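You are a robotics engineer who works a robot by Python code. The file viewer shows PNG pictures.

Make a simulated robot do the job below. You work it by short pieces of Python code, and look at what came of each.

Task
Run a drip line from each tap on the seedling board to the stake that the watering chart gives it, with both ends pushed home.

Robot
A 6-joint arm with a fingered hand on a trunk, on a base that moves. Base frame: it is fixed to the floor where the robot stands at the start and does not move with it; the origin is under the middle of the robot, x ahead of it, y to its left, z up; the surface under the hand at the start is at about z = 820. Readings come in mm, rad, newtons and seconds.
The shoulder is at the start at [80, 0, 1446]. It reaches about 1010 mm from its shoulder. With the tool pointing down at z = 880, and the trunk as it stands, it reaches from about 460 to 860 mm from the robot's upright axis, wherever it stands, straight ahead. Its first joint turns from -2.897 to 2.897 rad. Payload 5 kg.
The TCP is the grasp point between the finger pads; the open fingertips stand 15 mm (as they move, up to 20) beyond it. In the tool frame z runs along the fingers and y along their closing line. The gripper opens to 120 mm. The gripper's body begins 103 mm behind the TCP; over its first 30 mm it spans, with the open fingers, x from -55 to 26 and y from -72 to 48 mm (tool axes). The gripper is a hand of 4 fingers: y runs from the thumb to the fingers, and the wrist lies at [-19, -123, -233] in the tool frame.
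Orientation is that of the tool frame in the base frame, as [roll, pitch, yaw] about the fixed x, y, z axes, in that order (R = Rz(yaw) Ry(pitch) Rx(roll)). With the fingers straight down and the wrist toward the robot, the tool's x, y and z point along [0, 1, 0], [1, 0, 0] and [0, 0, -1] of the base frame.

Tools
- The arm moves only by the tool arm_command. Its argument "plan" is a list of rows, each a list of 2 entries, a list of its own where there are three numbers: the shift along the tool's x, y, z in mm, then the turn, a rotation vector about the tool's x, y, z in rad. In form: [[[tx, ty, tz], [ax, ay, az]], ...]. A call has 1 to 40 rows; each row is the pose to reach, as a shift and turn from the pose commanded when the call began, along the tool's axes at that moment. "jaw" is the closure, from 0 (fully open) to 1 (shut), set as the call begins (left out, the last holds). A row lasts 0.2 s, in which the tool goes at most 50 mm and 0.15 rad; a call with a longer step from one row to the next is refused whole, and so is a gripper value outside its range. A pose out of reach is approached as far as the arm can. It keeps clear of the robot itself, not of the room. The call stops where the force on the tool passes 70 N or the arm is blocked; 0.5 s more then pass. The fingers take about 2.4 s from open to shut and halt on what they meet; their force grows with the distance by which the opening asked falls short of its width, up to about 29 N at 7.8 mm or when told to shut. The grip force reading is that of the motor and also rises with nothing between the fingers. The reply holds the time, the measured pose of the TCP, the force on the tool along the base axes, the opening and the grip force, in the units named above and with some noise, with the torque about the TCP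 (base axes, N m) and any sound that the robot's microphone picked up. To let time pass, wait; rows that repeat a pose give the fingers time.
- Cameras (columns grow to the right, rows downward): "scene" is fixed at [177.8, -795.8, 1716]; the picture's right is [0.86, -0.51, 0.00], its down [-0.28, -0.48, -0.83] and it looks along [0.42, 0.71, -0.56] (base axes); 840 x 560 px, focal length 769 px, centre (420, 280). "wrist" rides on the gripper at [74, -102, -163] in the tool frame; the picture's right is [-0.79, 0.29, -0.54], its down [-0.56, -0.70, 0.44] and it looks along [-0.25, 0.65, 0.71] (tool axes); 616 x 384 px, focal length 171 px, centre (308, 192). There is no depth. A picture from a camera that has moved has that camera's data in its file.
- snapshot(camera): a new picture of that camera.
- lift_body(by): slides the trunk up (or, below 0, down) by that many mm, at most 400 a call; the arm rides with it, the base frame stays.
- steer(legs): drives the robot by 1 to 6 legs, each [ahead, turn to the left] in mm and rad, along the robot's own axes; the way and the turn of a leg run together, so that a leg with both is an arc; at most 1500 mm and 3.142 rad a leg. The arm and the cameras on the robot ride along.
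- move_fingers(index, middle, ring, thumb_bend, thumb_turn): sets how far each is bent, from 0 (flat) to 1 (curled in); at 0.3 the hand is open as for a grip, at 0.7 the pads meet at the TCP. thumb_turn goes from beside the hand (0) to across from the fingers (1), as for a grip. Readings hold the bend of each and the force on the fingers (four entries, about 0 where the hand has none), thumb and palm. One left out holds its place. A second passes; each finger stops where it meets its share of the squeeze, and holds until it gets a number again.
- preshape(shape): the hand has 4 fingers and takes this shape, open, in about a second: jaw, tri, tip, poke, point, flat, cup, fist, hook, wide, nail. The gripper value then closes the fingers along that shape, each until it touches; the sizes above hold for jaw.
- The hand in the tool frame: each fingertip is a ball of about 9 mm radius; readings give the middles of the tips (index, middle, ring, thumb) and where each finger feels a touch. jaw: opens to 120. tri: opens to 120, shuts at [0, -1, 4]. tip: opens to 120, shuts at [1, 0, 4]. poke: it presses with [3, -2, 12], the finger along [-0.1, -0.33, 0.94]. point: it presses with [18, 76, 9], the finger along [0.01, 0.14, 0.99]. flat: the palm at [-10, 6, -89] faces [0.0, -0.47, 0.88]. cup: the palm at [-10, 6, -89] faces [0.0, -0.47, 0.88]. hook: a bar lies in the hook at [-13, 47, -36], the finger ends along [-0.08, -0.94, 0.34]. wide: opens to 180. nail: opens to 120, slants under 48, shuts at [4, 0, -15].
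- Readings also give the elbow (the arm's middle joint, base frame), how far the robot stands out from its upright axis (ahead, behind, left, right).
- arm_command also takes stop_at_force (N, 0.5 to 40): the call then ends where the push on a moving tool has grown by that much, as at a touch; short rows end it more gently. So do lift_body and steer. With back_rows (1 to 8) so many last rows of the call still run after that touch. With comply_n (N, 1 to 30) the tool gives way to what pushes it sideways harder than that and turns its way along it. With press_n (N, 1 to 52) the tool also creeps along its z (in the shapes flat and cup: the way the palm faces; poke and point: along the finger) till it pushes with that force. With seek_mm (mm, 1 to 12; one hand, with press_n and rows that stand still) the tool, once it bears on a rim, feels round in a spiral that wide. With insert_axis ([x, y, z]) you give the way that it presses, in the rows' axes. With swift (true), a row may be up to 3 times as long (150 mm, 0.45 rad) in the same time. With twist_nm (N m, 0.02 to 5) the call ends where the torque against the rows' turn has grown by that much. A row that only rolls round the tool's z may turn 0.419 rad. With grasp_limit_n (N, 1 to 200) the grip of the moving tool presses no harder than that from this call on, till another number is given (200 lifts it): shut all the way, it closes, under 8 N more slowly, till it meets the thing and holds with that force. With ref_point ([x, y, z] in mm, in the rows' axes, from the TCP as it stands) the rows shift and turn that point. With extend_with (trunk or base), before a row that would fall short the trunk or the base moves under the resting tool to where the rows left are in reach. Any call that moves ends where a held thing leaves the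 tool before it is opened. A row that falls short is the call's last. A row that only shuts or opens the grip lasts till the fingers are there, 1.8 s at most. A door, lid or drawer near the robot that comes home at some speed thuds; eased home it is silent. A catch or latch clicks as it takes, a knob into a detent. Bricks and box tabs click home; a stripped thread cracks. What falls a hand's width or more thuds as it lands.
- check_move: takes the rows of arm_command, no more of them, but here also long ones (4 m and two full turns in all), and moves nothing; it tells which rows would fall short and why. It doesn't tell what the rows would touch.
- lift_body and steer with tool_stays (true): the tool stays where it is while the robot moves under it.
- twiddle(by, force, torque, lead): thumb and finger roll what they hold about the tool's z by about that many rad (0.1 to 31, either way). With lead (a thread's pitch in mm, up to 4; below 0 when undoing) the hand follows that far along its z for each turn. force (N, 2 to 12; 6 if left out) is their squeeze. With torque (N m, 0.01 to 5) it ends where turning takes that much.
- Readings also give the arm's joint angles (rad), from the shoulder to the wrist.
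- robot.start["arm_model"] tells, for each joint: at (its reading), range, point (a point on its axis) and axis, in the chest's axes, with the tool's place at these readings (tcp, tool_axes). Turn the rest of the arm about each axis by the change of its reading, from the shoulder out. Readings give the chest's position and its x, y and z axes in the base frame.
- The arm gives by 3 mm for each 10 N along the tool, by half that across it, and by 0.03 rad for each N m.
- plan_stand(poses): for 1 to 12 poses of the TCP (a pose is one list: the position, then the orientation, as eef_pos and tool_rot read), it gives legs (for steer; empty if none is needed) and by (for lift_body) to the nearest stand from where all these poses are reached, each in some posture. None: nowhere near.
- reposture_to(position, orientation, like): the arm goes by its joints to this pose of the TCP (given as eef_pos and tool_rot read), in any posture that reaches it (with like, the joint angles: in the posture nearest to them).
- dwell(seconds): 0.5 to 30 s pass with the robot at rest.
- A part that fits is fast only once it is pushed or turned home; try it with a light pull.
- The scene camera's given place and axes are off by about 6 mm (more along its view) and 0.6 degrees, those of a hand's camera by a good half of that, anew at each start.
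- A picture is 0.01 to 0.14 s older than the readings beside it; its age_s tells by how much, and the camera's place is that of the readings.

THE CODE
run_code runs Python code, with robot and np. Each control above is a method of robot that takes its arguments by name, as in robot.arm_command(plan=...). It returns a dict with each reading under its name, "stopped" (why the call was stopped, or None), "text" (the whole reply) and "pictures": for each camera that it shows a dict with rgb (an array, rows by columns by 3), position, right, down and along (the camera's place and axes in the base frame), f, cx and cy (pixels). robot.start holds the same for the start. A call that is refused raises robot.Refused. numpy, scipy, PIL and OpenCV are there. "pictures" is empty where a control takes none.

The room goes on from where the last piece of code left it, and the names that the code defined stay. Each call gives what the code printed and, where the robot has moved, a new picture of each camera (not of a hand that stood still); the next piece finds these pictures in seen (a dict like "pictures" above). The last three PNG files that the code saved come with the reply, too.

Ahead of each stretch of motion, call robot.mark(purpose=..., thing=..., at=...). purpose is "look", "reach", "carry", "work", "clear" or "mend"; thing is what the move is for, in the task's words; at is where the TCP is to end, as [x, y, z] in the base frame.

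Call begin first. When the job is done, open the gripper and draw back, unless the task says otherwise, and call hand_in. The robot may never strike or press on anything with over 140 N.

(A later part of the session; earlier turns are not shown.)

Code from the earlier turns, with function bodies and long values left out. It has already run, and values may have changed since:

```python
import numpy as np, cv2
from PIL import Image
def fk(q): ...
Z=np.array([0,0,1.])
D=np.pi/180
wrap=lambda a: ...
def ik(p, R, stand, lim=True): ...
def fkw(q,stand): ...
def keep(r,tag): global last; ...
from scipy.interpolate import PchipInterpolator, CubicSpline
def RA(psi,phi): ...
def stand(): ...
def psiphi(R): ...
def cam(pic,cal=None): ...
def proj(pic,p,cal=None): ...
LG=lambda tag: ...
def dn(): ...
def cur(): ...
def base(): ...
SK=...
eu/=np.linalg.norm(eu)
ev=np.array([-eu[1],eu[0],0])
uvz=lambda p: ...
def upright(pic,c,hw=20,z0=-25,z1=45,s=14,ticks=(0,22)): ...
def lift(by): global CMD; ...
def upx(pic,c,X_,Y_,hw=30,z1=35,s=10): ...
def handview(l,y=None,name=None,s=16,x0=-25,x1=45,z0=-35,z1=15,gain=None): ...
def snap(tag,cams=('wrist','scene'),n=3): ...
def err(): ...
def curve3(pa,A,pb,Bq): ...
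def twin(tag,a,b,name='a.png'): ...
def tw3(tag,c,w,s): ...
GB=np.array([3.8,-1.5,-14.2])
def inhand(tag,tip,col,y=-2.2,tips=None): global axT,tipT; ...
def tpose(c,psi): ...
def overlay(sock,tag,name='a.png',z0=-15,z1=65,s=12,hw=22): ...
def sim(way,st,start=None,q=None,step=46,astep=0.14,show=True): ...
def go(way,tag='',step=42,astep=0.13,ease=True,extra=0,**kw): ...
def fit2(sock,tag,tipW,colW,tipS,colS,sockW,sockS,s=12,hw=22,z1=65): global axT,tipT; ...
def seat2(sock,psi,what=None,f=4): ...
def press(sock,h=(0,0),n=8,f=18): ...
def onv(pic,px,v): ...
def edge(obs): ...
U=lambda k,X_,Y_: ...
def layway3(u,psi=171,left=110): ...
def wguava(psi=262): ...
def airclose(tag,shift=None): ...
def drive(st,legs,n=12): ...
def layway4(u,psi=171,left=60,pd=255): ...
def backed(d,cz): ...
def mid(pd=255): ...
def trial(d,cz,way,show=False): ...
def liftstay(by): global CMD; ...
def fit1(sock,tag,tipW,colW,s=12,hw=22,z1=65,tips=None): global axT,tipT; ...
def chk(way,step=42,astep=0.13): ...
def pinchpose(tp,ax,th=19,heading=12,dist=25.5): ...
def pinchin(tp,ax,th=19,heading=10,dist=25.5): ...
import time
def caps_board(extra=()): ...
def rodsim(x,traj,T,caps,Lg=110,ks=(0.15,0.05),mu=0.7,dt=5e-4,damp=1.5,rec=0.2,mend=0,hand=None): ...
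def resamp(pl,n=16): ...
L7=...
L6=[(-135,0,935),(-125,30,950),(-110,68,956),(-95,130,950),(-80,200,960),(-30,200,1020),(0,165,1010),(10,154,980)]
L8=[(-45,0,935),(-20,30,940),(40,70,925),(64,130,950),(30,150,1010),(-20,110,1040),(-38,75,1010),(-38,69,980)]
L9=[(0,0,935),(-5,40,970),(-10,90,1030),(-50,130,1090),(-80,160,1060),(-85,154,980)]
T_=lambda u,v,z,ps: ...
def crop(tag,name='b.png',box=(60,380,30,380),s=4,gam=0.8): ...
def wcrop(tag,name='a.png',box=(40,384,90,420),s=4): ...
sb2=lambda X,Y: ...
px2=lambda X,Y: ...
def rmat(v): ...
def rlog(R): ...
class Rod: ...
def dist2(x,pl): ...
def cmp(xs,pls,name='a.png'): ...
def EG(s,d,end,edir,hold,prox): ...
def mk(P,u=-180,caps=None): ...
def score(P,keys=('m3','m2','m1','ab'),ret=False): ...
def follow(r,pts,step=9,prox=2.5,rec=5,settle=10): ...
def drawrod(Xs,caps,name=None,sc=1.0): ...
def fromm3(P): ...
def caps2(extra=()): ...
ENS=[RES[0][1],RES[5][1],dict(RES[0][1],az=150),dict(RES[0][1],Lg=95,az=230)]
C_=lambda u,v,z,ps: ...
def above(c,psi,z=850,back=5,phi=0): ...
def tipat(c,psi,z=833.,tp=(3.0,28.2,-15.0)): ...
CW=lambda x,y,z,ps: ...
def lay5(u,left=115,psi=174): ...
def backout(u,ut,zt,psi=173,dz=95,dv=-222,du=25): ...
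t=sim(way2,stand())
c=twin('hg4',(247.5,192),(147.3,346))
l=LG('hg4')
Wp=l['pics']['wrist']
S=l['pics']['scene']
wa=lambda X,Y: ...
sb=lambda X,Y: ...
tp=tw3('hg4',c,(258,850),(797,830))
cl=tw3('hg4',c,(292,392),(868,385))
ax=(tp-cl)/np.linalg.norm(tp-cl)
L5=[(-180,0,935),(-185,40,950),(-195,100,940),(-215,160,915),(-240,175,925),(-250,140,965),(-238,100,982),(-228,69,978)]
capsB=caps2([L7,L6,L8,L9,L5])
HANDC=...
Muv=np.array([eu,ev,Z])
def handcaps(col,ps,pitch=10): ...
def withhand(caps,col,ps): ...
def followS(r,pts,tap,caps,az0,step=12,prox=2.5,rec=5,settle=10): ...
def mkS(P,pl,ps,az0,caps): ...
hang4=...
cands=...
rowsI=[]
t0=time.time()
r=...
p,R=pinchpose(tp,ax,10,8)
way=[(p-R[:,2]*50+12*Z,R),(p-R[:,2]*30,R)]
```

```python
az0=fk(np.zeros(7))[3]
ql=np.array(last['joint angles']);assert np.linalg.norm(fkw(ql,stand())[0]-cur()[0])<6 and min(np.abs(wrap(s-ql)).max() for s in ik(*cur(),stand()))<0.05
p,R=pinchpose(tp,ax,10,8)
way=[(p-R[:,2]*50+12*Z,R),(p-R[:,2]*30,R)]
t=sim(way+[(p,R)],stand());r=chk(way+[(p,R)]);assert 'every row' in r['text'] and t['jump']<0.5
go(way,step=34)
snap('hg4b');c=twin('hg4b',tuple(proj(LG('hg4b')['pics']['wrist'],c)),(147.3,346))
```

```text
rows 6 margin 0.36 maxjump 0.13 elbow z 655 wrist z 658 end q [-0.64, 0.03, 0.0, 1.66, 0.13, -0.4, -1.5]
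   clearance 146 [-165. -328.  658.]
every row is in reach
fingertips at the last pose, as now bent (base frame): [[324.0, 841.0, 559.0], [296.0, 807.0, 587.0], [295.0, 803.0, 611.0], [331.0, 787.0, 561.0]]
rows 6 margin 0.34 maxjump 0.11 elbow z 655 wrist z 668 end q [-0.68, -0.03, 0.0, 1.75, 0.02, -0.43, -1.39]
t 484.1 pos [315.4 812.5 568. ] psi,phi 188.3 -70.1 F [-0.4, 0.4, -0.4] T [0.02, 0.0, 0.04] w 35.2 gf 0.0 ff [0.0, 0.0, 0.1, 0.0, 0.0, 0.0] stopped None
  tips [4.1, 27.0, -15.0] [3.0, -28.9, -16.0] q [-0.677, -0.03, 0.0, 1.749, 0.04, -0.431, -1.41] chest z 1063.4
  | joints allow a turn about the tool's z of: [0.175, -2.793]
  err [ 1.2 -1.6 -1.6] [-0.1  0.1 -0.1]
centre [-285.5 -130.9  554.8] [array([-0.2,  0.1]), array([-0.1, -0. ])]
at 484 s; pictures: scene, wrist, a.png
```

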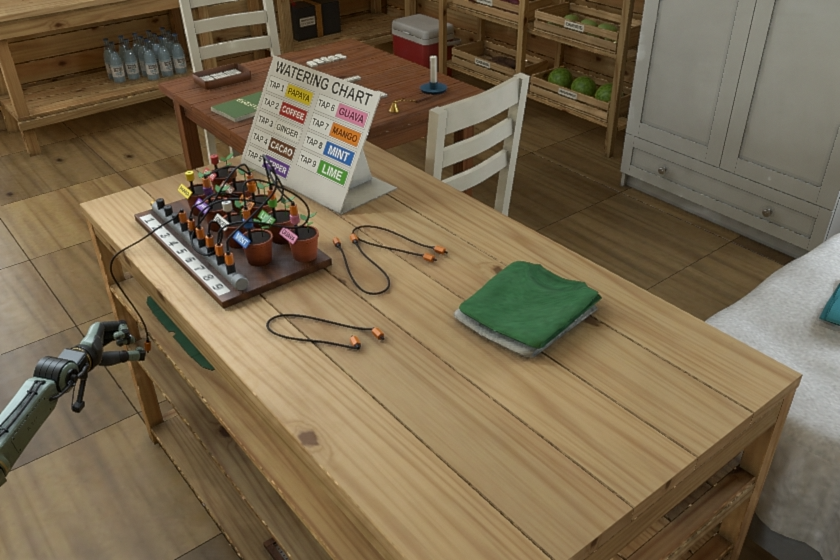

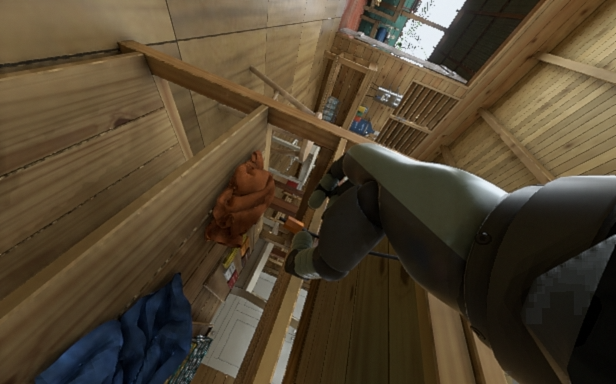

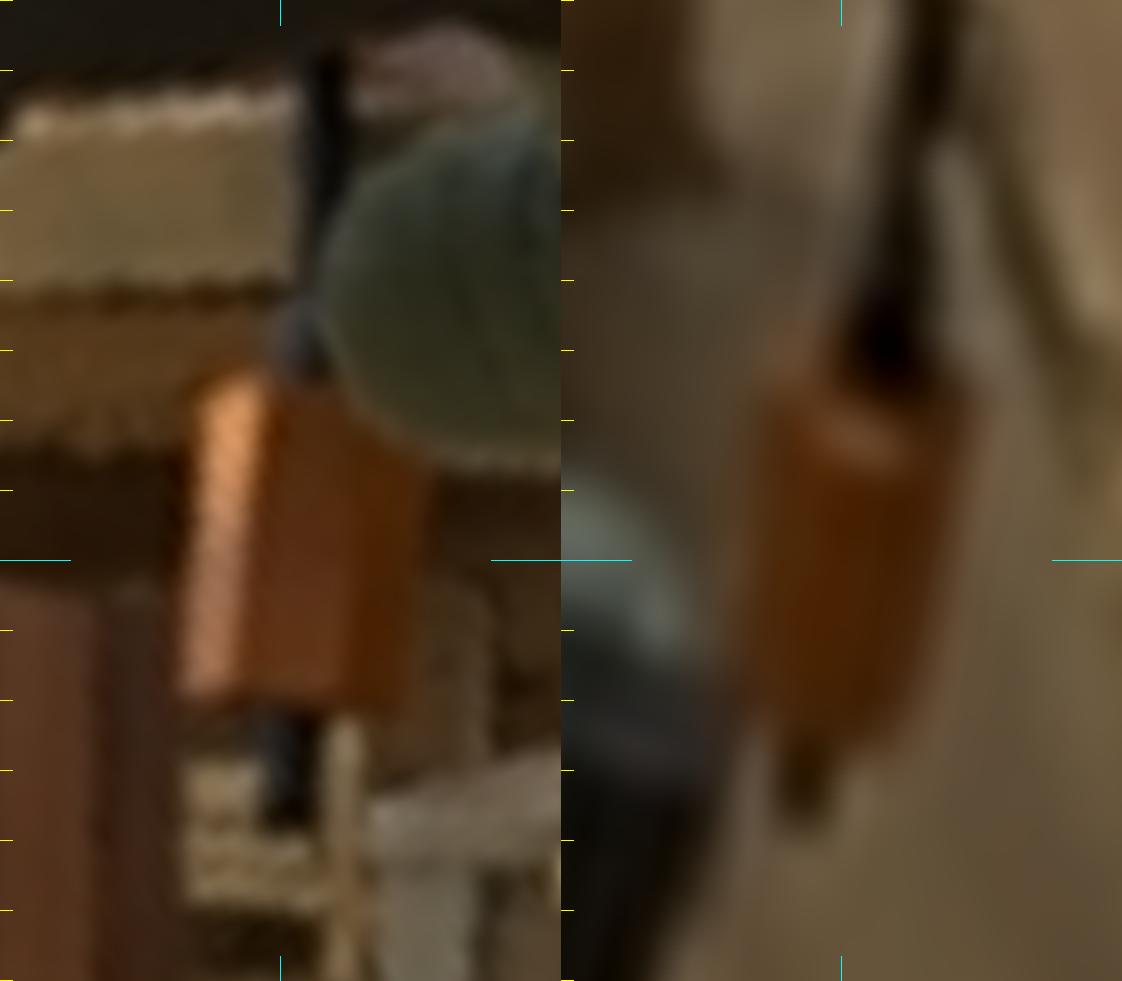

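```python
tp=tw3('hg4b',c,(283,830),(800,825));cl=tw3('hg4b',c,(313,385),(868,385));ax=(tp-cl)/np.linalg.norm(tp-cl)
def pinchin(tp,ax,th=19,heading=10,dist=25.5,short=0,**kw):
    p,R=pinchpose(tp,ax,th,heading,dist);g=tp-dist*ax;p=p-err()*0.7-short*R[:,2]
    go([(p-R[:,2]*14,R),(p,R)],step=16,**kw)
    print('pinch point off (tool)',cur()[1].T@(g-cur()[0])-GB)
pinchin(tp,ax,10,8,dist=25,short=0.5,stop_at_force=3)
snap('hg4c',cams=('wrist',));handview(LG('hg4c'),y=-2.2,name='a.png')
```

```text
[-284.  -134.   536.4] [array([ 0.5, -0.2]), array([0.2, 0.3])]
[-284.  -129.2  567.5] [array([ 0.2, -0.1]), array([0.1, 0.2])]
rows 3 margin 0.84 maxjump 0.06 elbow z 656 wrist z 655 end q [-0.64, 0.02, 0.0, 1.66, 0.13, -0.37, -1.5]
t 485.7 pos [341.4 818.3 559.7] psi,phi 187.8 -70.9 F [0.4, 0.2, 0.3] T [-0.02, 0.02, -0.03] w 35.2 gf 0.1 ff [0.0, 0.0, 0.1, 0.0, 0.1, 0.1] stopped None
  tips [4.1, 27.0, -15.0] [3.0, -28.9, -16.0] q [-0.641, 0.021, 0.0, 1.66, 0.124, -0.379, -1.494] chest z 1063.4
  | joints allow a turn about the tool's z of: [0.175, -2.793]
  err [ 0.7  0.4 -1.7] [ 0.3  0.3 -0.2]
pinch point off (tool) [-0.4 -2.6  0.2]
hand view y -2.2 x=X/16+-25 z=Y/16+-35
at 486 s; pictures: scene, wrist, a.png
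```

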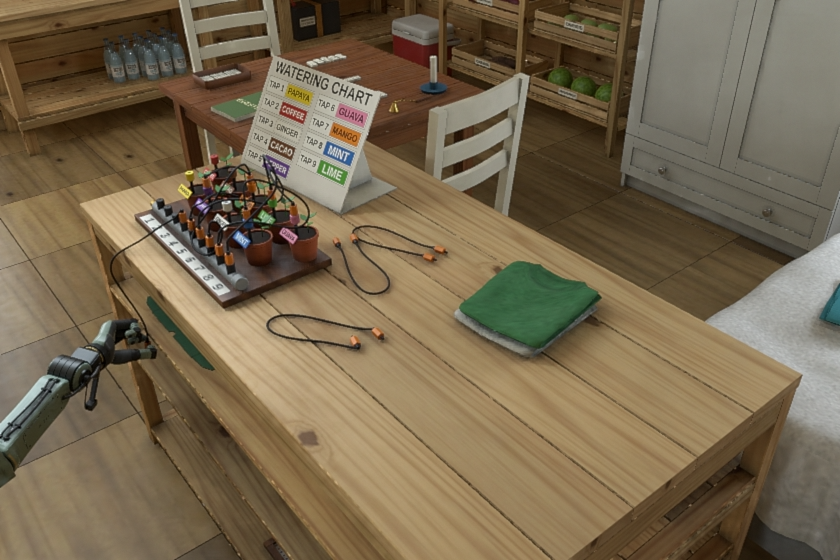

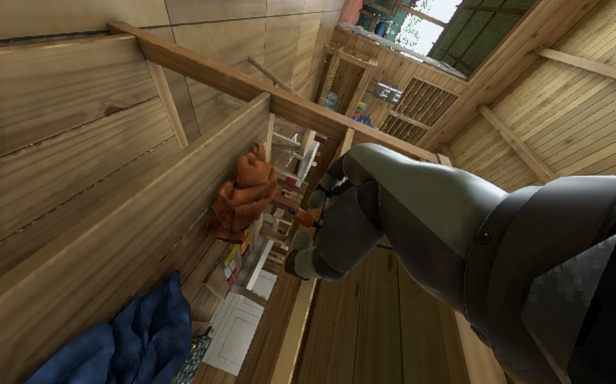

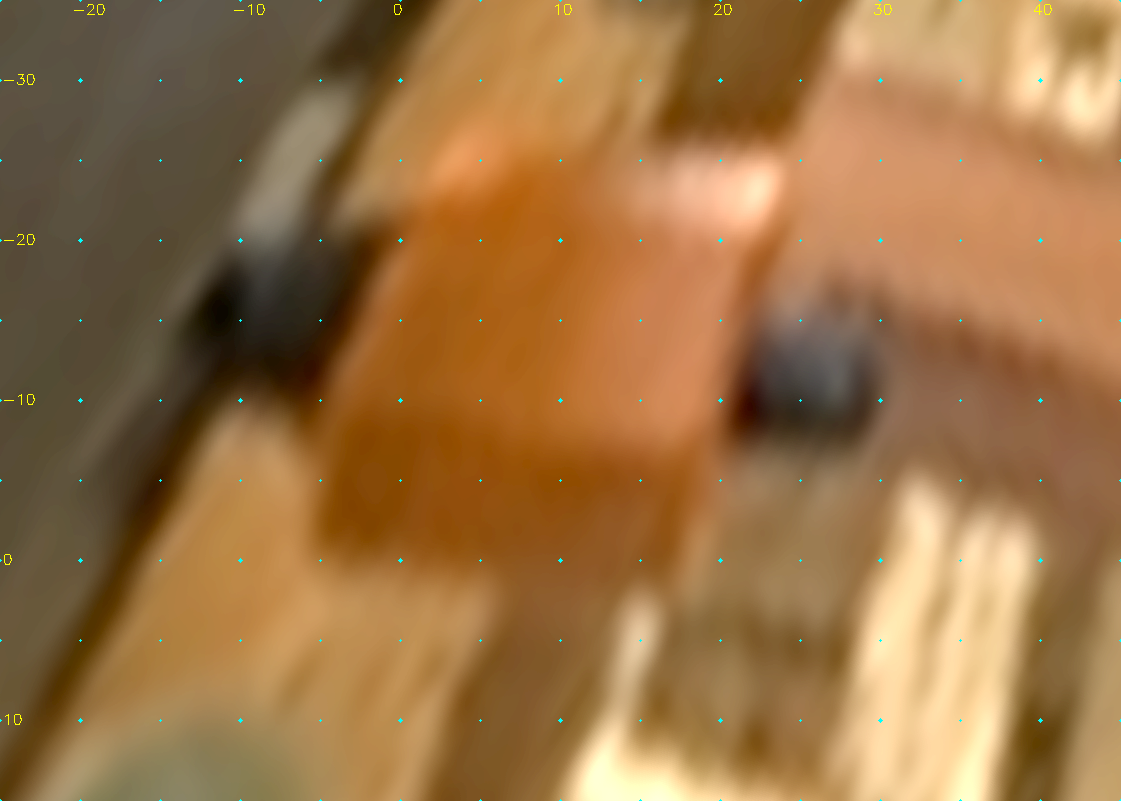

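```python
airclose('hg4d')
```

```text
t 487.6 pos [341.4 818.2 559.5] psi,phi 187.8 -70.8 F [0.8, -0.3, -0.2] T [-0.03, 0.02, 0.02] w 9.0 gf 5.9 ff [3.7, 0.0, 0.1, 0.1, 3.8, 0.1] stopped None
  tips [6.0, 11.1, -15.0] [3.3, -17.8, -16.8] q [-0.641, 0.021, 0.0, 1.66, 0.124, -0.379, -1.494] chest z 1063.4
  | mean force: [-0.09, -0.19, -0.08]
  | touch: [[5.1, 4.3, -12.1], -, -, [3.1, -10.6, -13.7]]
  | joints allow a turn about the tool's z of: [0.175, -2.793]
t 488.3 pos [341.4 818.2 559.5] psi,phi 187.8 -70.8 F [-1.8, 0.2, 0.5] T [-0.01, -0.01, -0.02] w 6.1 gf 29.4 ff [24.5, 0.0, 0.0, 0.0, 22.5, 0.0] stopped None
  tips [5.4, 9.8, -14.7] [2.9, -15.8, -16.5] q [-0.641, 0.021, 0.0, 1.66, 0.124, -0.379, -1.494] chest z 1063.4
  | mean force: [-0.07, -0.09, -0.11]
  | touch: [[3.9, 3.8, -12.4], -, -, [2.8, -10.0, -12.6]]
  | joints allow a turn about the tool's z of: [0.175, -2.793]
hand view y -2.2 x=X/16+-25 z=Y/16+-35
at 488 s; pictures: scene, wrist, a.png
```

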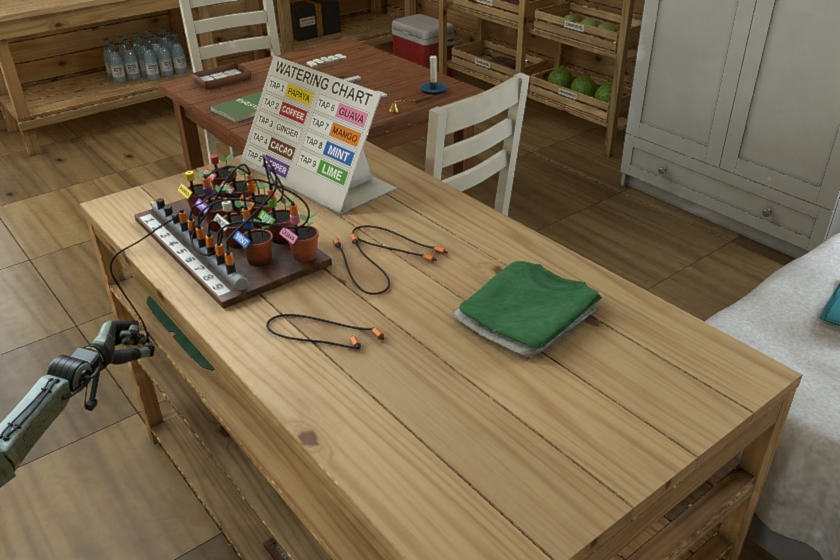

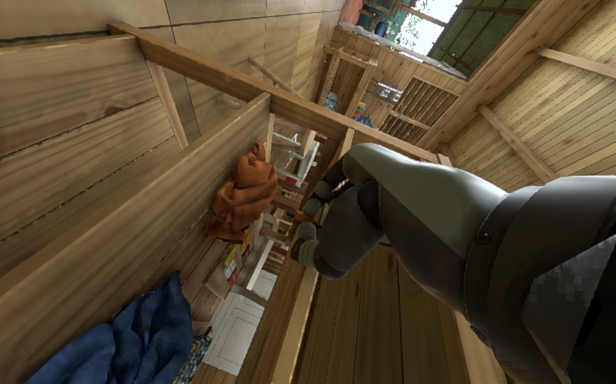

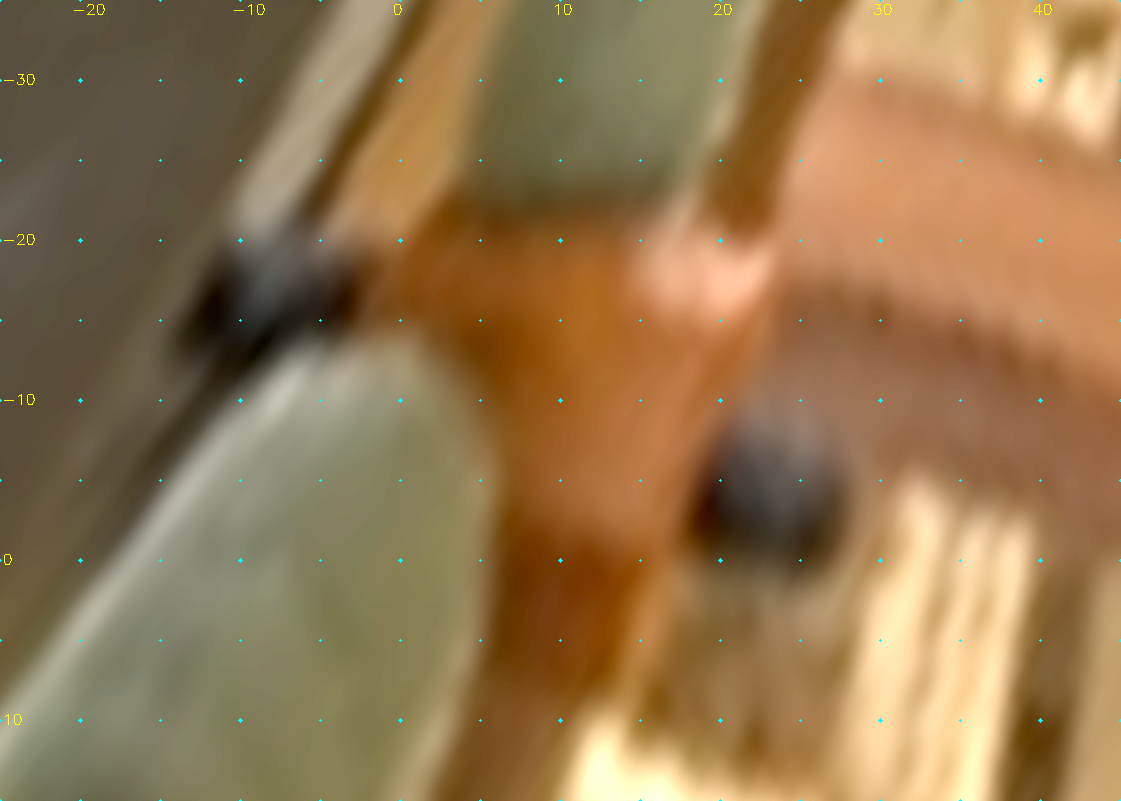

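```python
inhand('hg4d',(27,-3.5),(-8,-15.5))
p0,Rc=base()
wC=[C_(-300,-190,900,182),C_(-335,-75,1050,162),C_(-322,80,1065,142),C_(-281,147,1022,136),tpose(SK['cacao']+14*Z,136)]
s=stand();t0_=sim([(p0-50*ev+25*Z,Rc)],s)
t=sim(wC,(s[0],s[1],s[2],s[3]+150),(p0-50*ev+175*Z,Rc),t0_['q'])
assert t['margin']>0.1 and t['jump']<0.4
robot.mark(purpose='carry',thing='drip line from tap 4 to the cacao stake',at=[float(v) for v in wC[-1][0]])
go([(p0-20*ev-1*Z,Rc),(p0-50*ev+25*Z,Rc)],step=25,jaw=1,grasp_limit_n=200)
lift(150)
r=chk(wC);assert 'every row' in r['text']
go(wC,step=36)
snap('abcac');overlay('cacao','abcac');crop('abcac',box=(80,300,100,340),s=5);wcrop('abcac',name='c.png',box=(60,384,140,400),s=4)
```

```text
tip [28.6 -5.8 -9.2] collar [ -8.3  -1.8 -15. ] axis [0.982, -0.107, 0.154] pitch 8.9 side -6.1 tip-pinch 25.3
rows 2 margin 0.73 maxjump 0.11 elbow z 655 wrist z 667 end q [-0.73, -0.08, 0.0, 1.83, -0.08, -0.45, -1.29]
   clearance 173 [-165. -355.  667.]
rows 15 margin 0.46 maxjump 0.25 elbow z 805 wrist z 844 end q [-0.66, 1.04, 0.0, 0.6, -1.44, -0.9, 0.04]
   clearance 26 [-367.  -77. 1028.]
rows 4 margin 0.73 maxjump 0.09 elbow z 655 wrist z 654 end q [-0.73, -0.08, 0.0, 1.83, -0.08, -0.45, -1.29]
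t 489.6 pos [292.  811.  583.5] psi,phi 187.9 -70.8 F [-0.3, 0.2, -0.8] T [-0.03, 0.0, 0.0] w 5.6 gf 29.0 ff [25.7, 0.0, 0.1, 0.0, 25.5, 0.1] stopped None
  tips [6.2, 10.0, -13.5] [2.9, -15.8, -16.5] q [-0.724, -0.072, 0.0, 1.833, -0.079, -0.457, -1.285] chest z 1063.4
  | touch: [[3.8, 3.8, -10.6], -, -, [4.0, -10.1, -12.5]]
  | joints allow a turn about the tool's z of: [0.175, -2.618]
  err [ 0.8  0.1 -2.9] [ 0.2  0.4 -0.1]
t 491.9 pos [291.4 810.3 734.8] psi,phi 187.8 -70.8 F [-0.8, 0.4, -0.8] T [-0.02, 0.04, 0.04] w 5.3 gf 28.8 ff [25.2, 0.0, 0.1, 0.0, 22.8, 0.1] stopped None
  tips [4.6, 9.5, -14.3] [4.0, -16.7, -16.8] q [-0.724, -0.073, 0.0, 1.834, -0.082, -0.457, -1.283] chest z 1210.5
  | touch: [[2.5, 3.9, -11.0], -, -, [4.1, -9.1, -13.2]]
every row is in reach
fingertips at the last pose, as now bent (base frame): [[620.0, 853.0, 981.0], [572.0, 878.0, 1004.0], [566.0, 878.0, 1027.0], [600.0, 836.0, 980.0]]
rows 19 margin 0.45 maxjump 0.19 elbow z 802 wrist z 841 end q [-0.66, 1.03, 0.0, 0.63, -1.42, -0.9, 0.02]
t 496.2 pos [623.9 836.  982.9] psi,phi 135.9 -80.9 F [-0.3, 0.6, -0.6] T [0.01, 0.0, 0.0] w 4.9 gf 28.4 ff [27.4, 0.0, 0.0, 0.1, 24.5, 0.0] stopped None
  tips [4.6, 9.5, -14.3] [4.0, -16.7, -16.8] q [-0.661, 1.049, 0.0, 0.586, -1.442, -0.902, 0.049] chest z 1210.5
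  | touch: [[1.6, 3.8, -9.9], -, -, [4.2, -9.8, -12.5]]
  | joints allow a turn about the tool's z of: [0.175, -0.524]
  err [ 2.1  0.2 -2.8] [0.1 0.2 0.1]
at 496 s; pictures: scene, wrist, a.png, b.png, c.png
```

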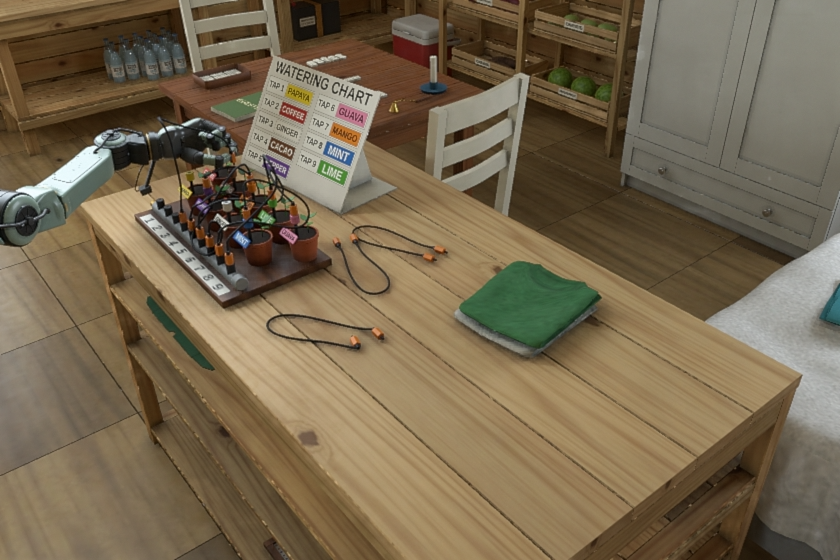

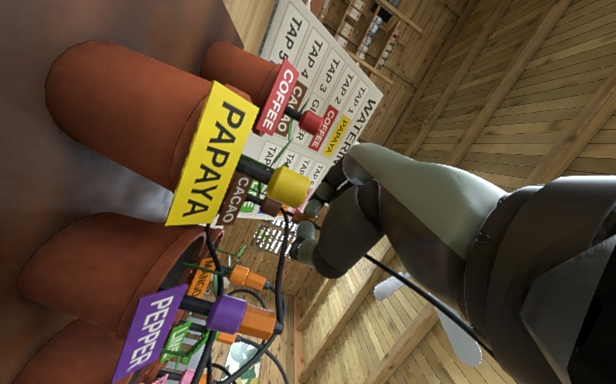

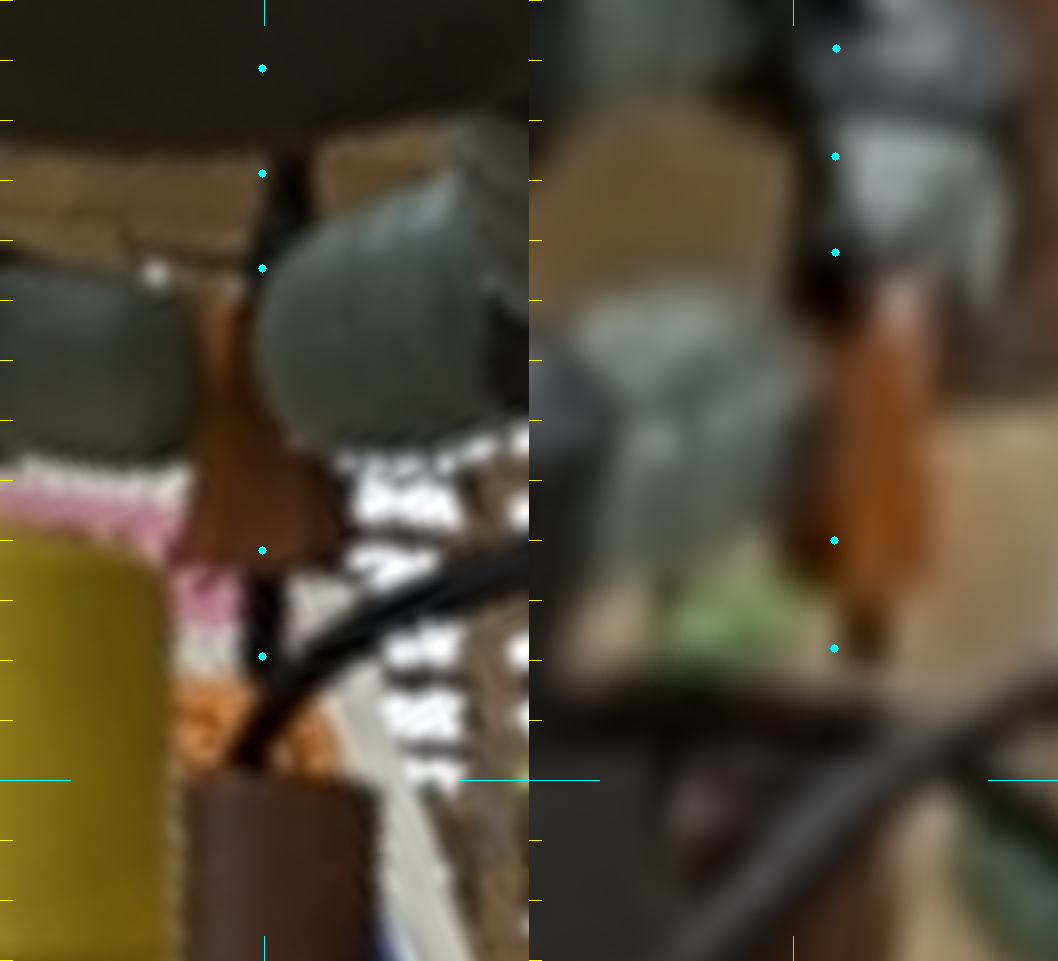

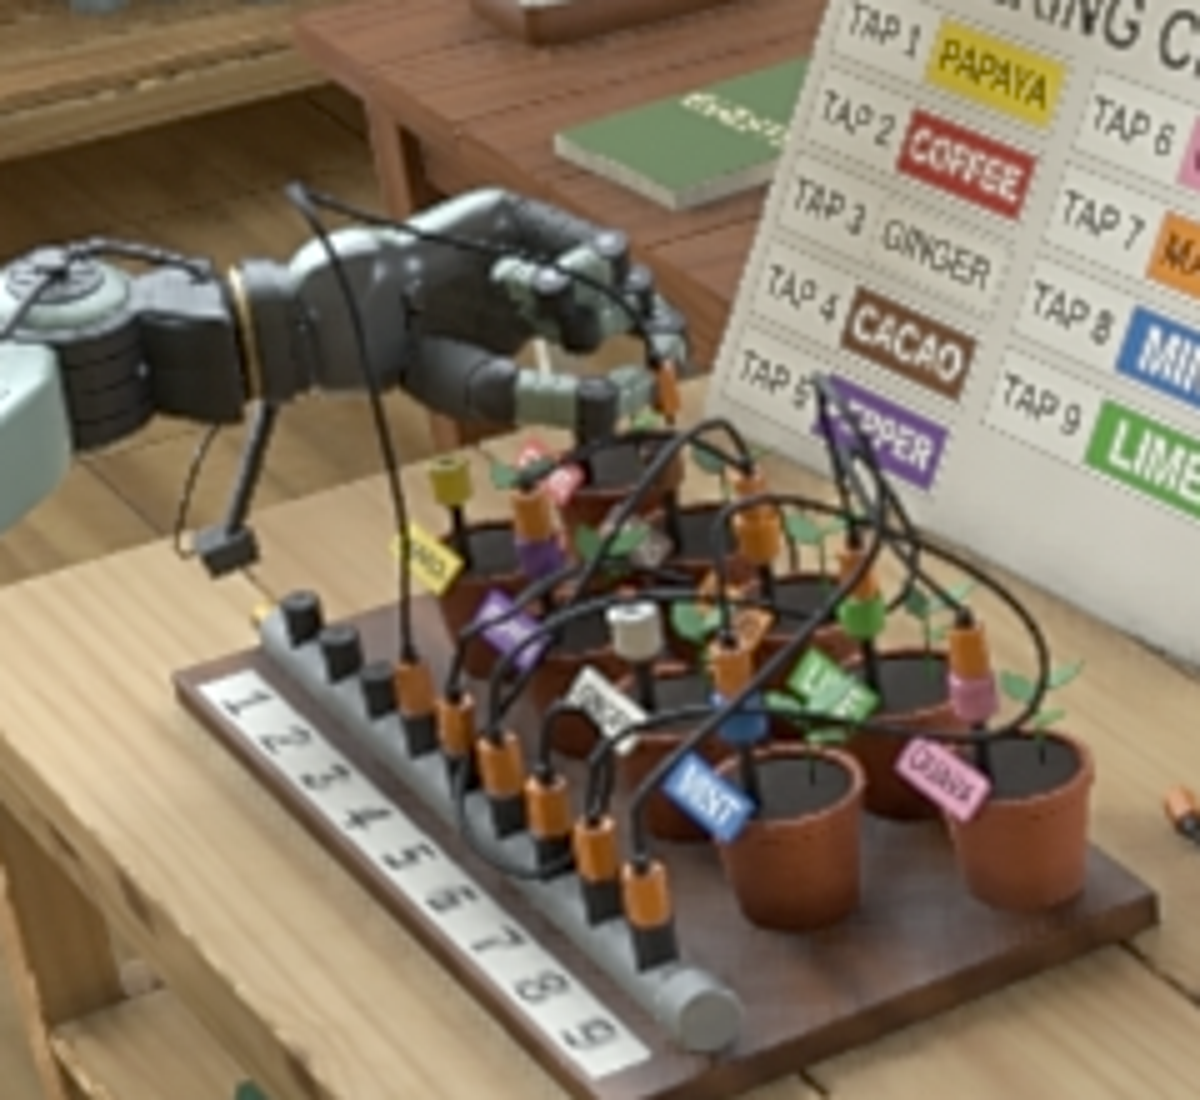

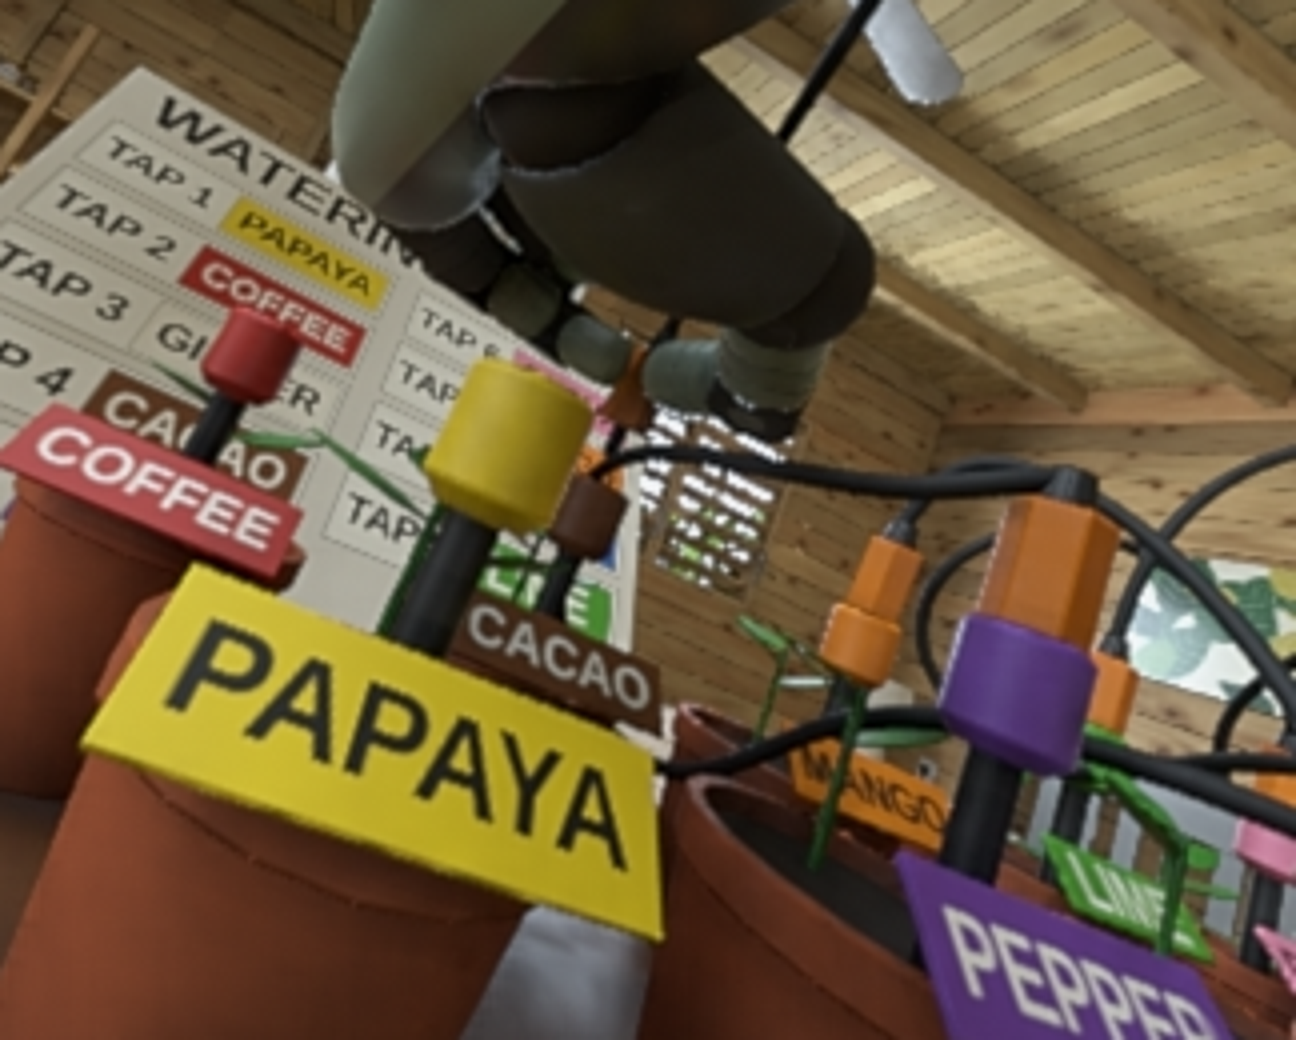

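```python
l=LG('abcac');Wp=l['pics']['wrist'];S=l['pics']['scene'];c=SK['cacao']
wu=lambda X,Y:upx(Wp,c,X,Y,22,65,12)[1:];su=lambda X,Y:upx(S,c,X-529,Y,22,65,12)[1:]
sb=lambda X,Y:(100+X/5-0.5,80+Y/5-0.5)
curve3(Wp,[wu(*p) for p in [(520,562),(400,612),(330,655),(280,705),(245,760)]],S,[sb(535,480),sb(570,455)]+[su(*p) for p in [(560,725),(700,718),(850,720),(950,755),(1050,840)]]+[sb(730,520),sb(735,560)])
print(uvz(c),uvz(cam(Wp)[0]),uvz(cur()[0]))
crop('abcac',box=(145,195,205,265),s=22,gam=0.6)
```

```text
[]
[]
[]
[[-291.0, 111.0, 945.0], [-276.0, 149.0, 950.0]]
[[-295.0, 106.0, 941.0], [-274.0, 163.0, 947.0]]
[-275.2  153.7  944.4] [-342.3  -20.8  926.1] [-265.2  167.6  982.4]
at 496 s; pictures: b.png
```

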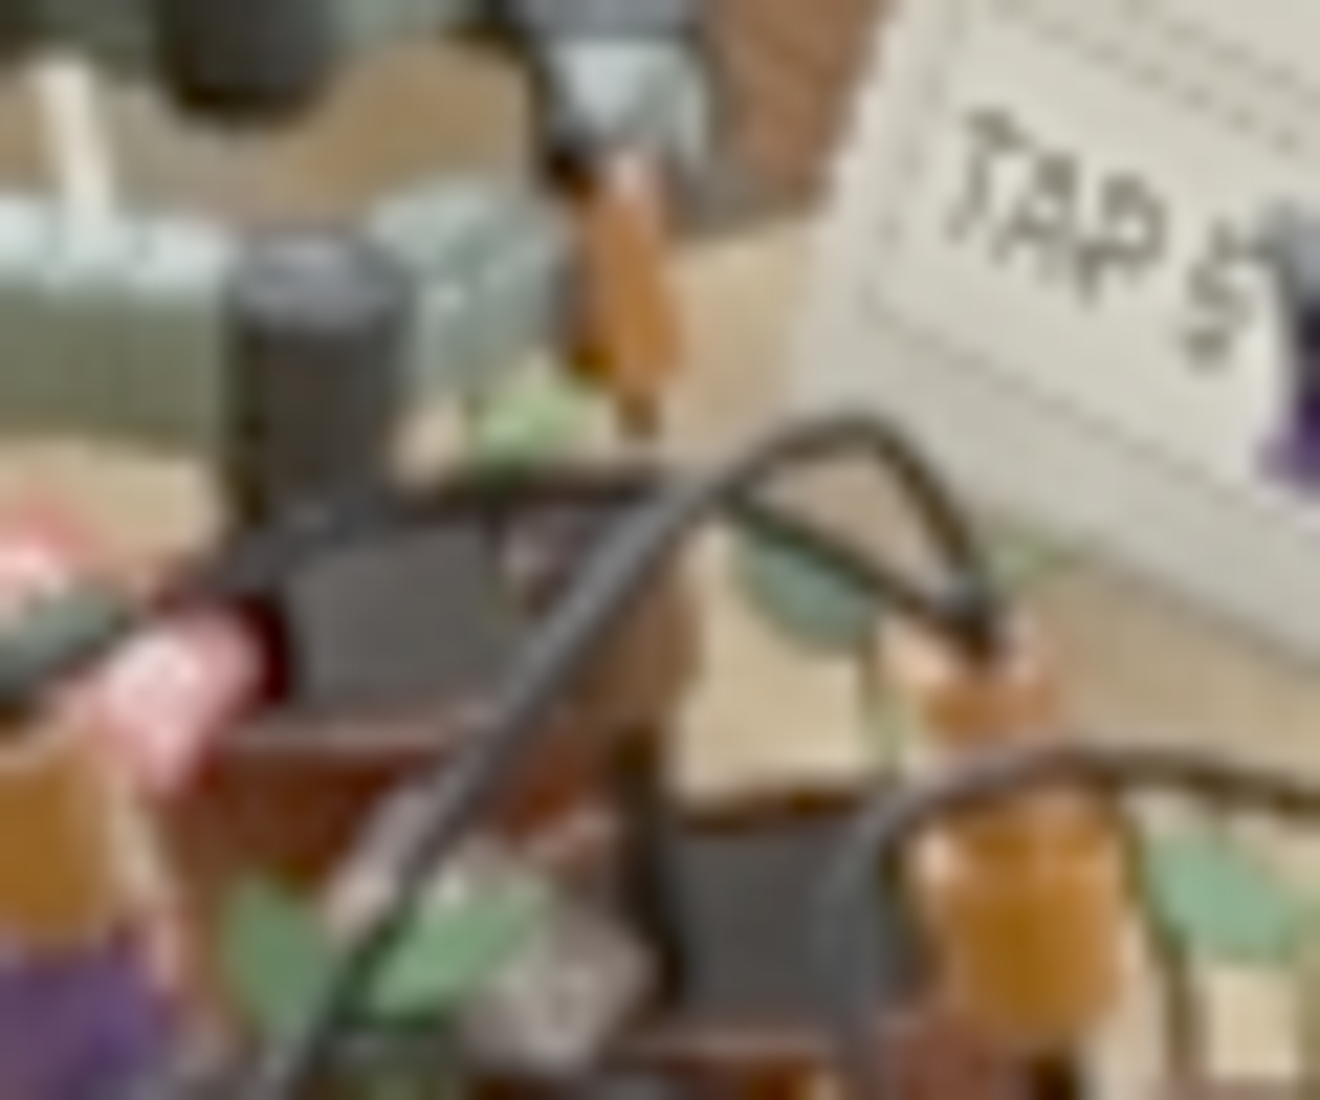

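```python
import inspect
snap('abcac2');overlay('cacao','abcac2')
crop('abcac2','b.png',box=(60,380,30,380),s=3)
l=LG('abcac2');S=l['pics']['scene'];u,v=proj(S,SK['cacao']);print(u,v)
im=Image.fromarray(S['rgb'].astype(np.uint8)).crop((int(u)-70,int(v)-90,int(u)+90,int(v)+70)).resize((1120,1120),Image.BICUBIC);im.save('c.png')
```

```text
231.69459352736274 168.56038000259935
at 496 s; pictures: a.png, b.png, c.png
```

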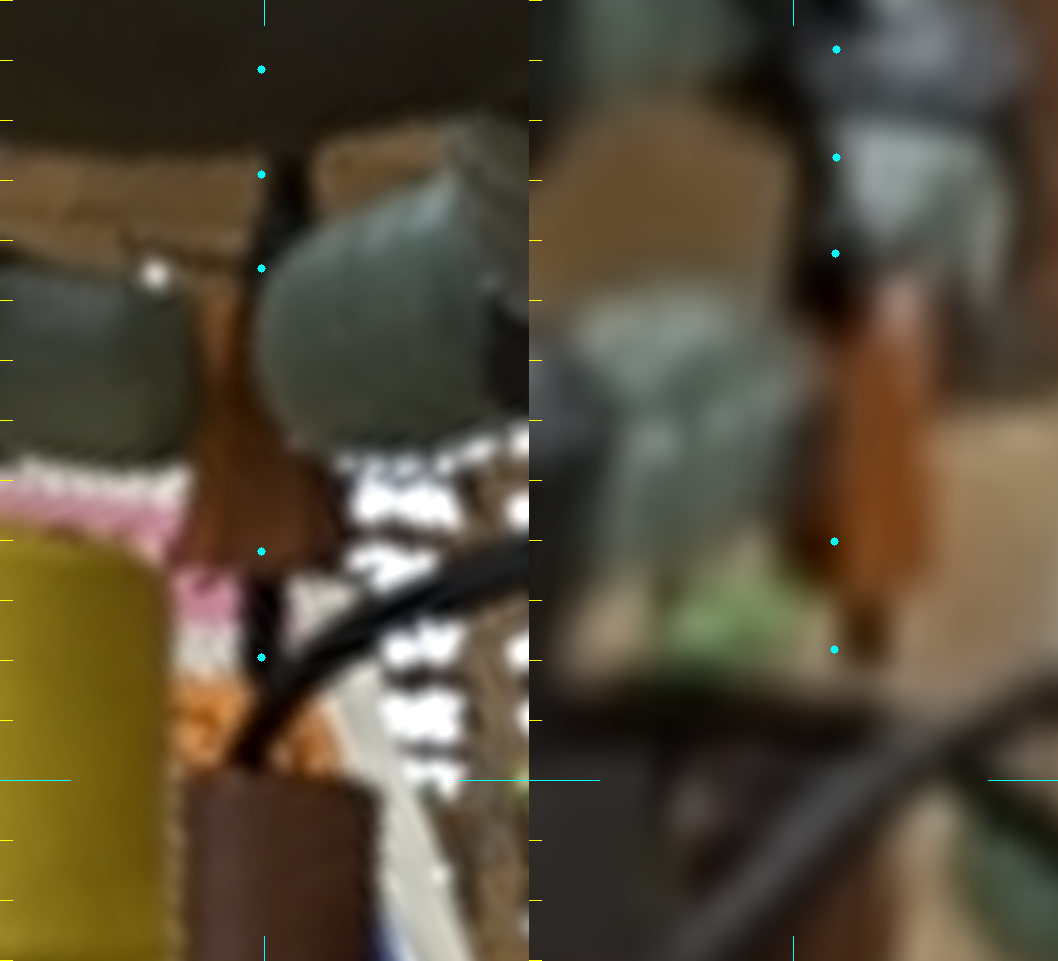

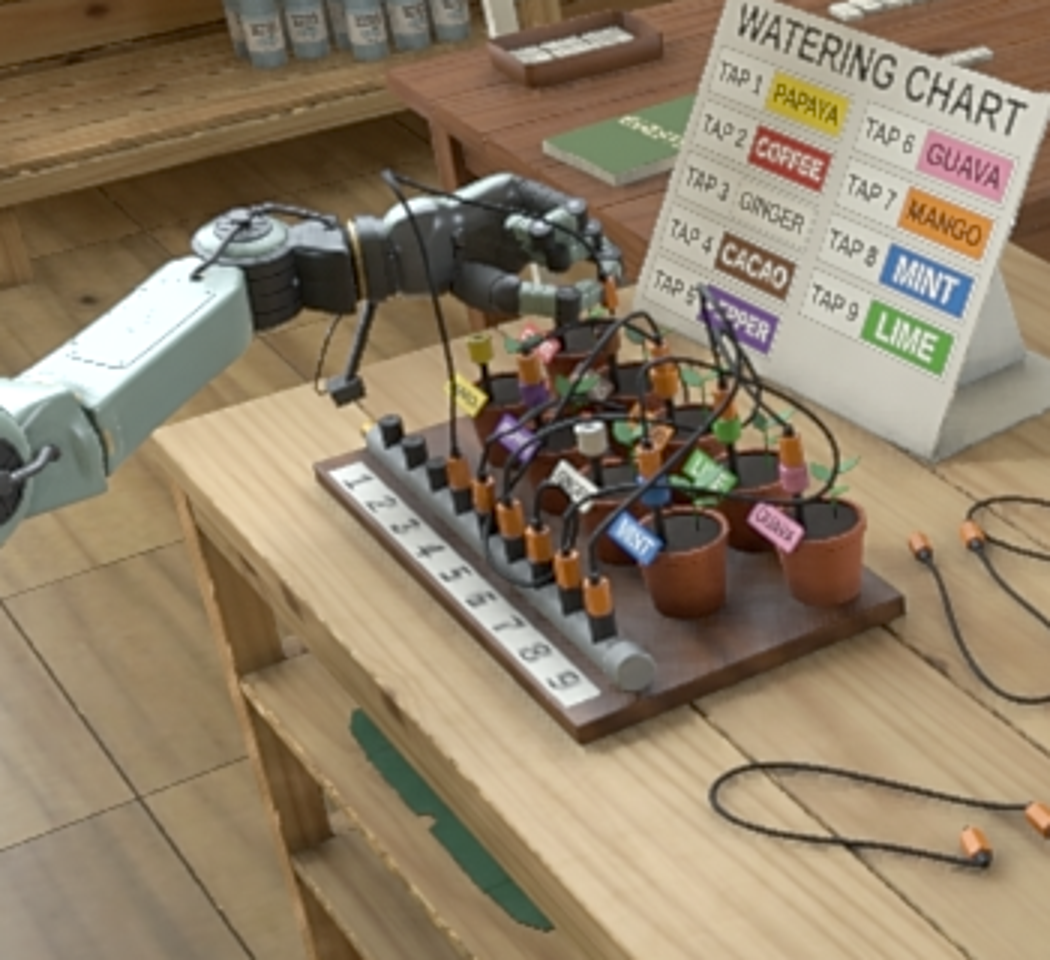

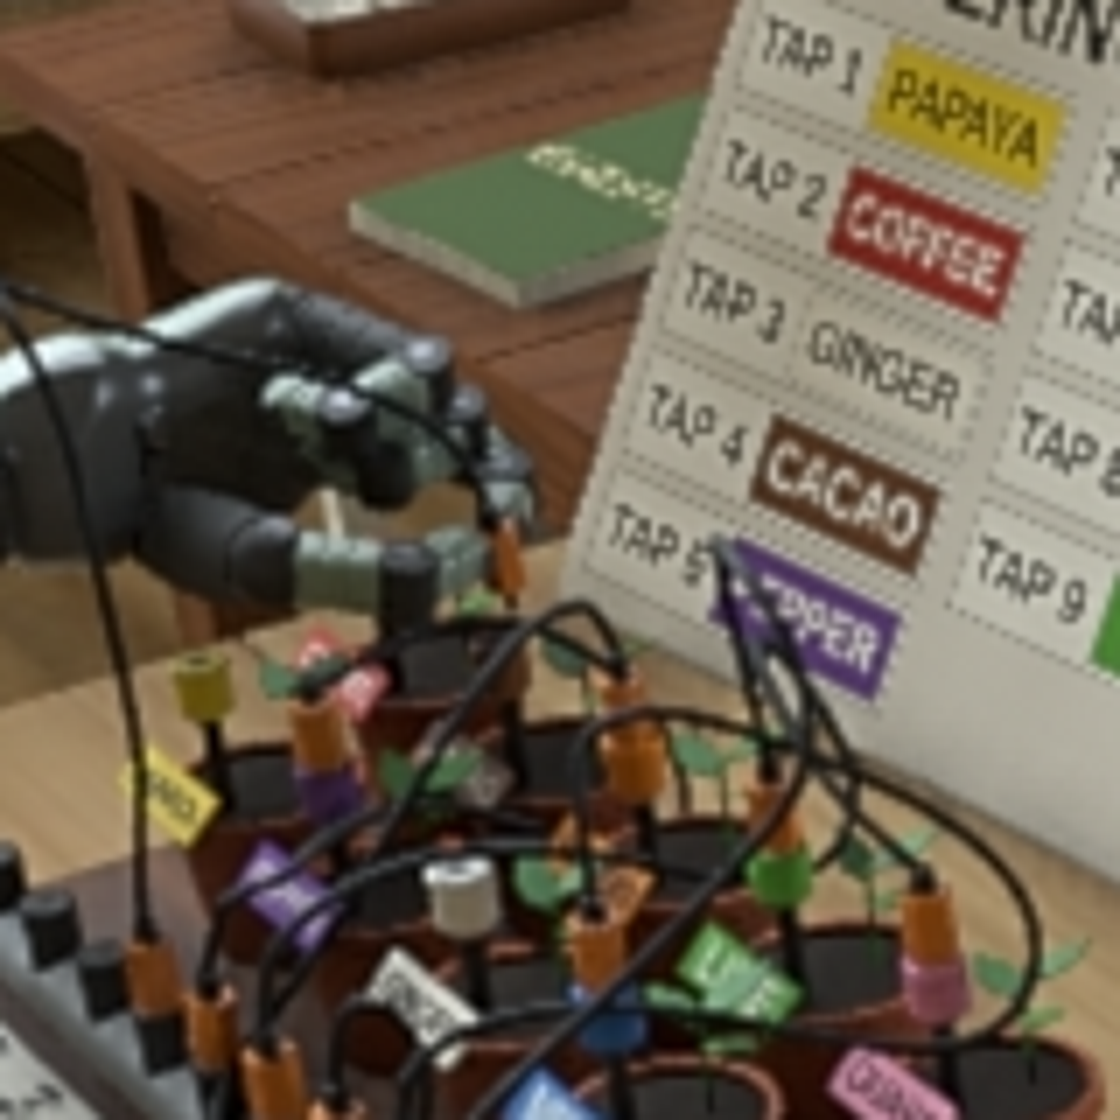

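```python
l=LG('abcac2');W=l['pics']['wrist'];print(uvz(cam(W)[0]))
Image.fromarray(upright(W,SK['cacao'],hw=110,z0=-90,z1=60,s=5,ticks=(0,))).save('a.png')
S=l['pics']['scene'];im=upright(S,SK['cacao'],hw=110,z0=-90,z1=60,s=5,ticks=(0,));im=(255*(im/200.).clip(0,1)**0.6).astype(np.uint8);Image.fromarray(im).save('b.png')
```

```text
[-342.3  -20.7  926.1]
at 496 s; pictures: a.png, b.png
```

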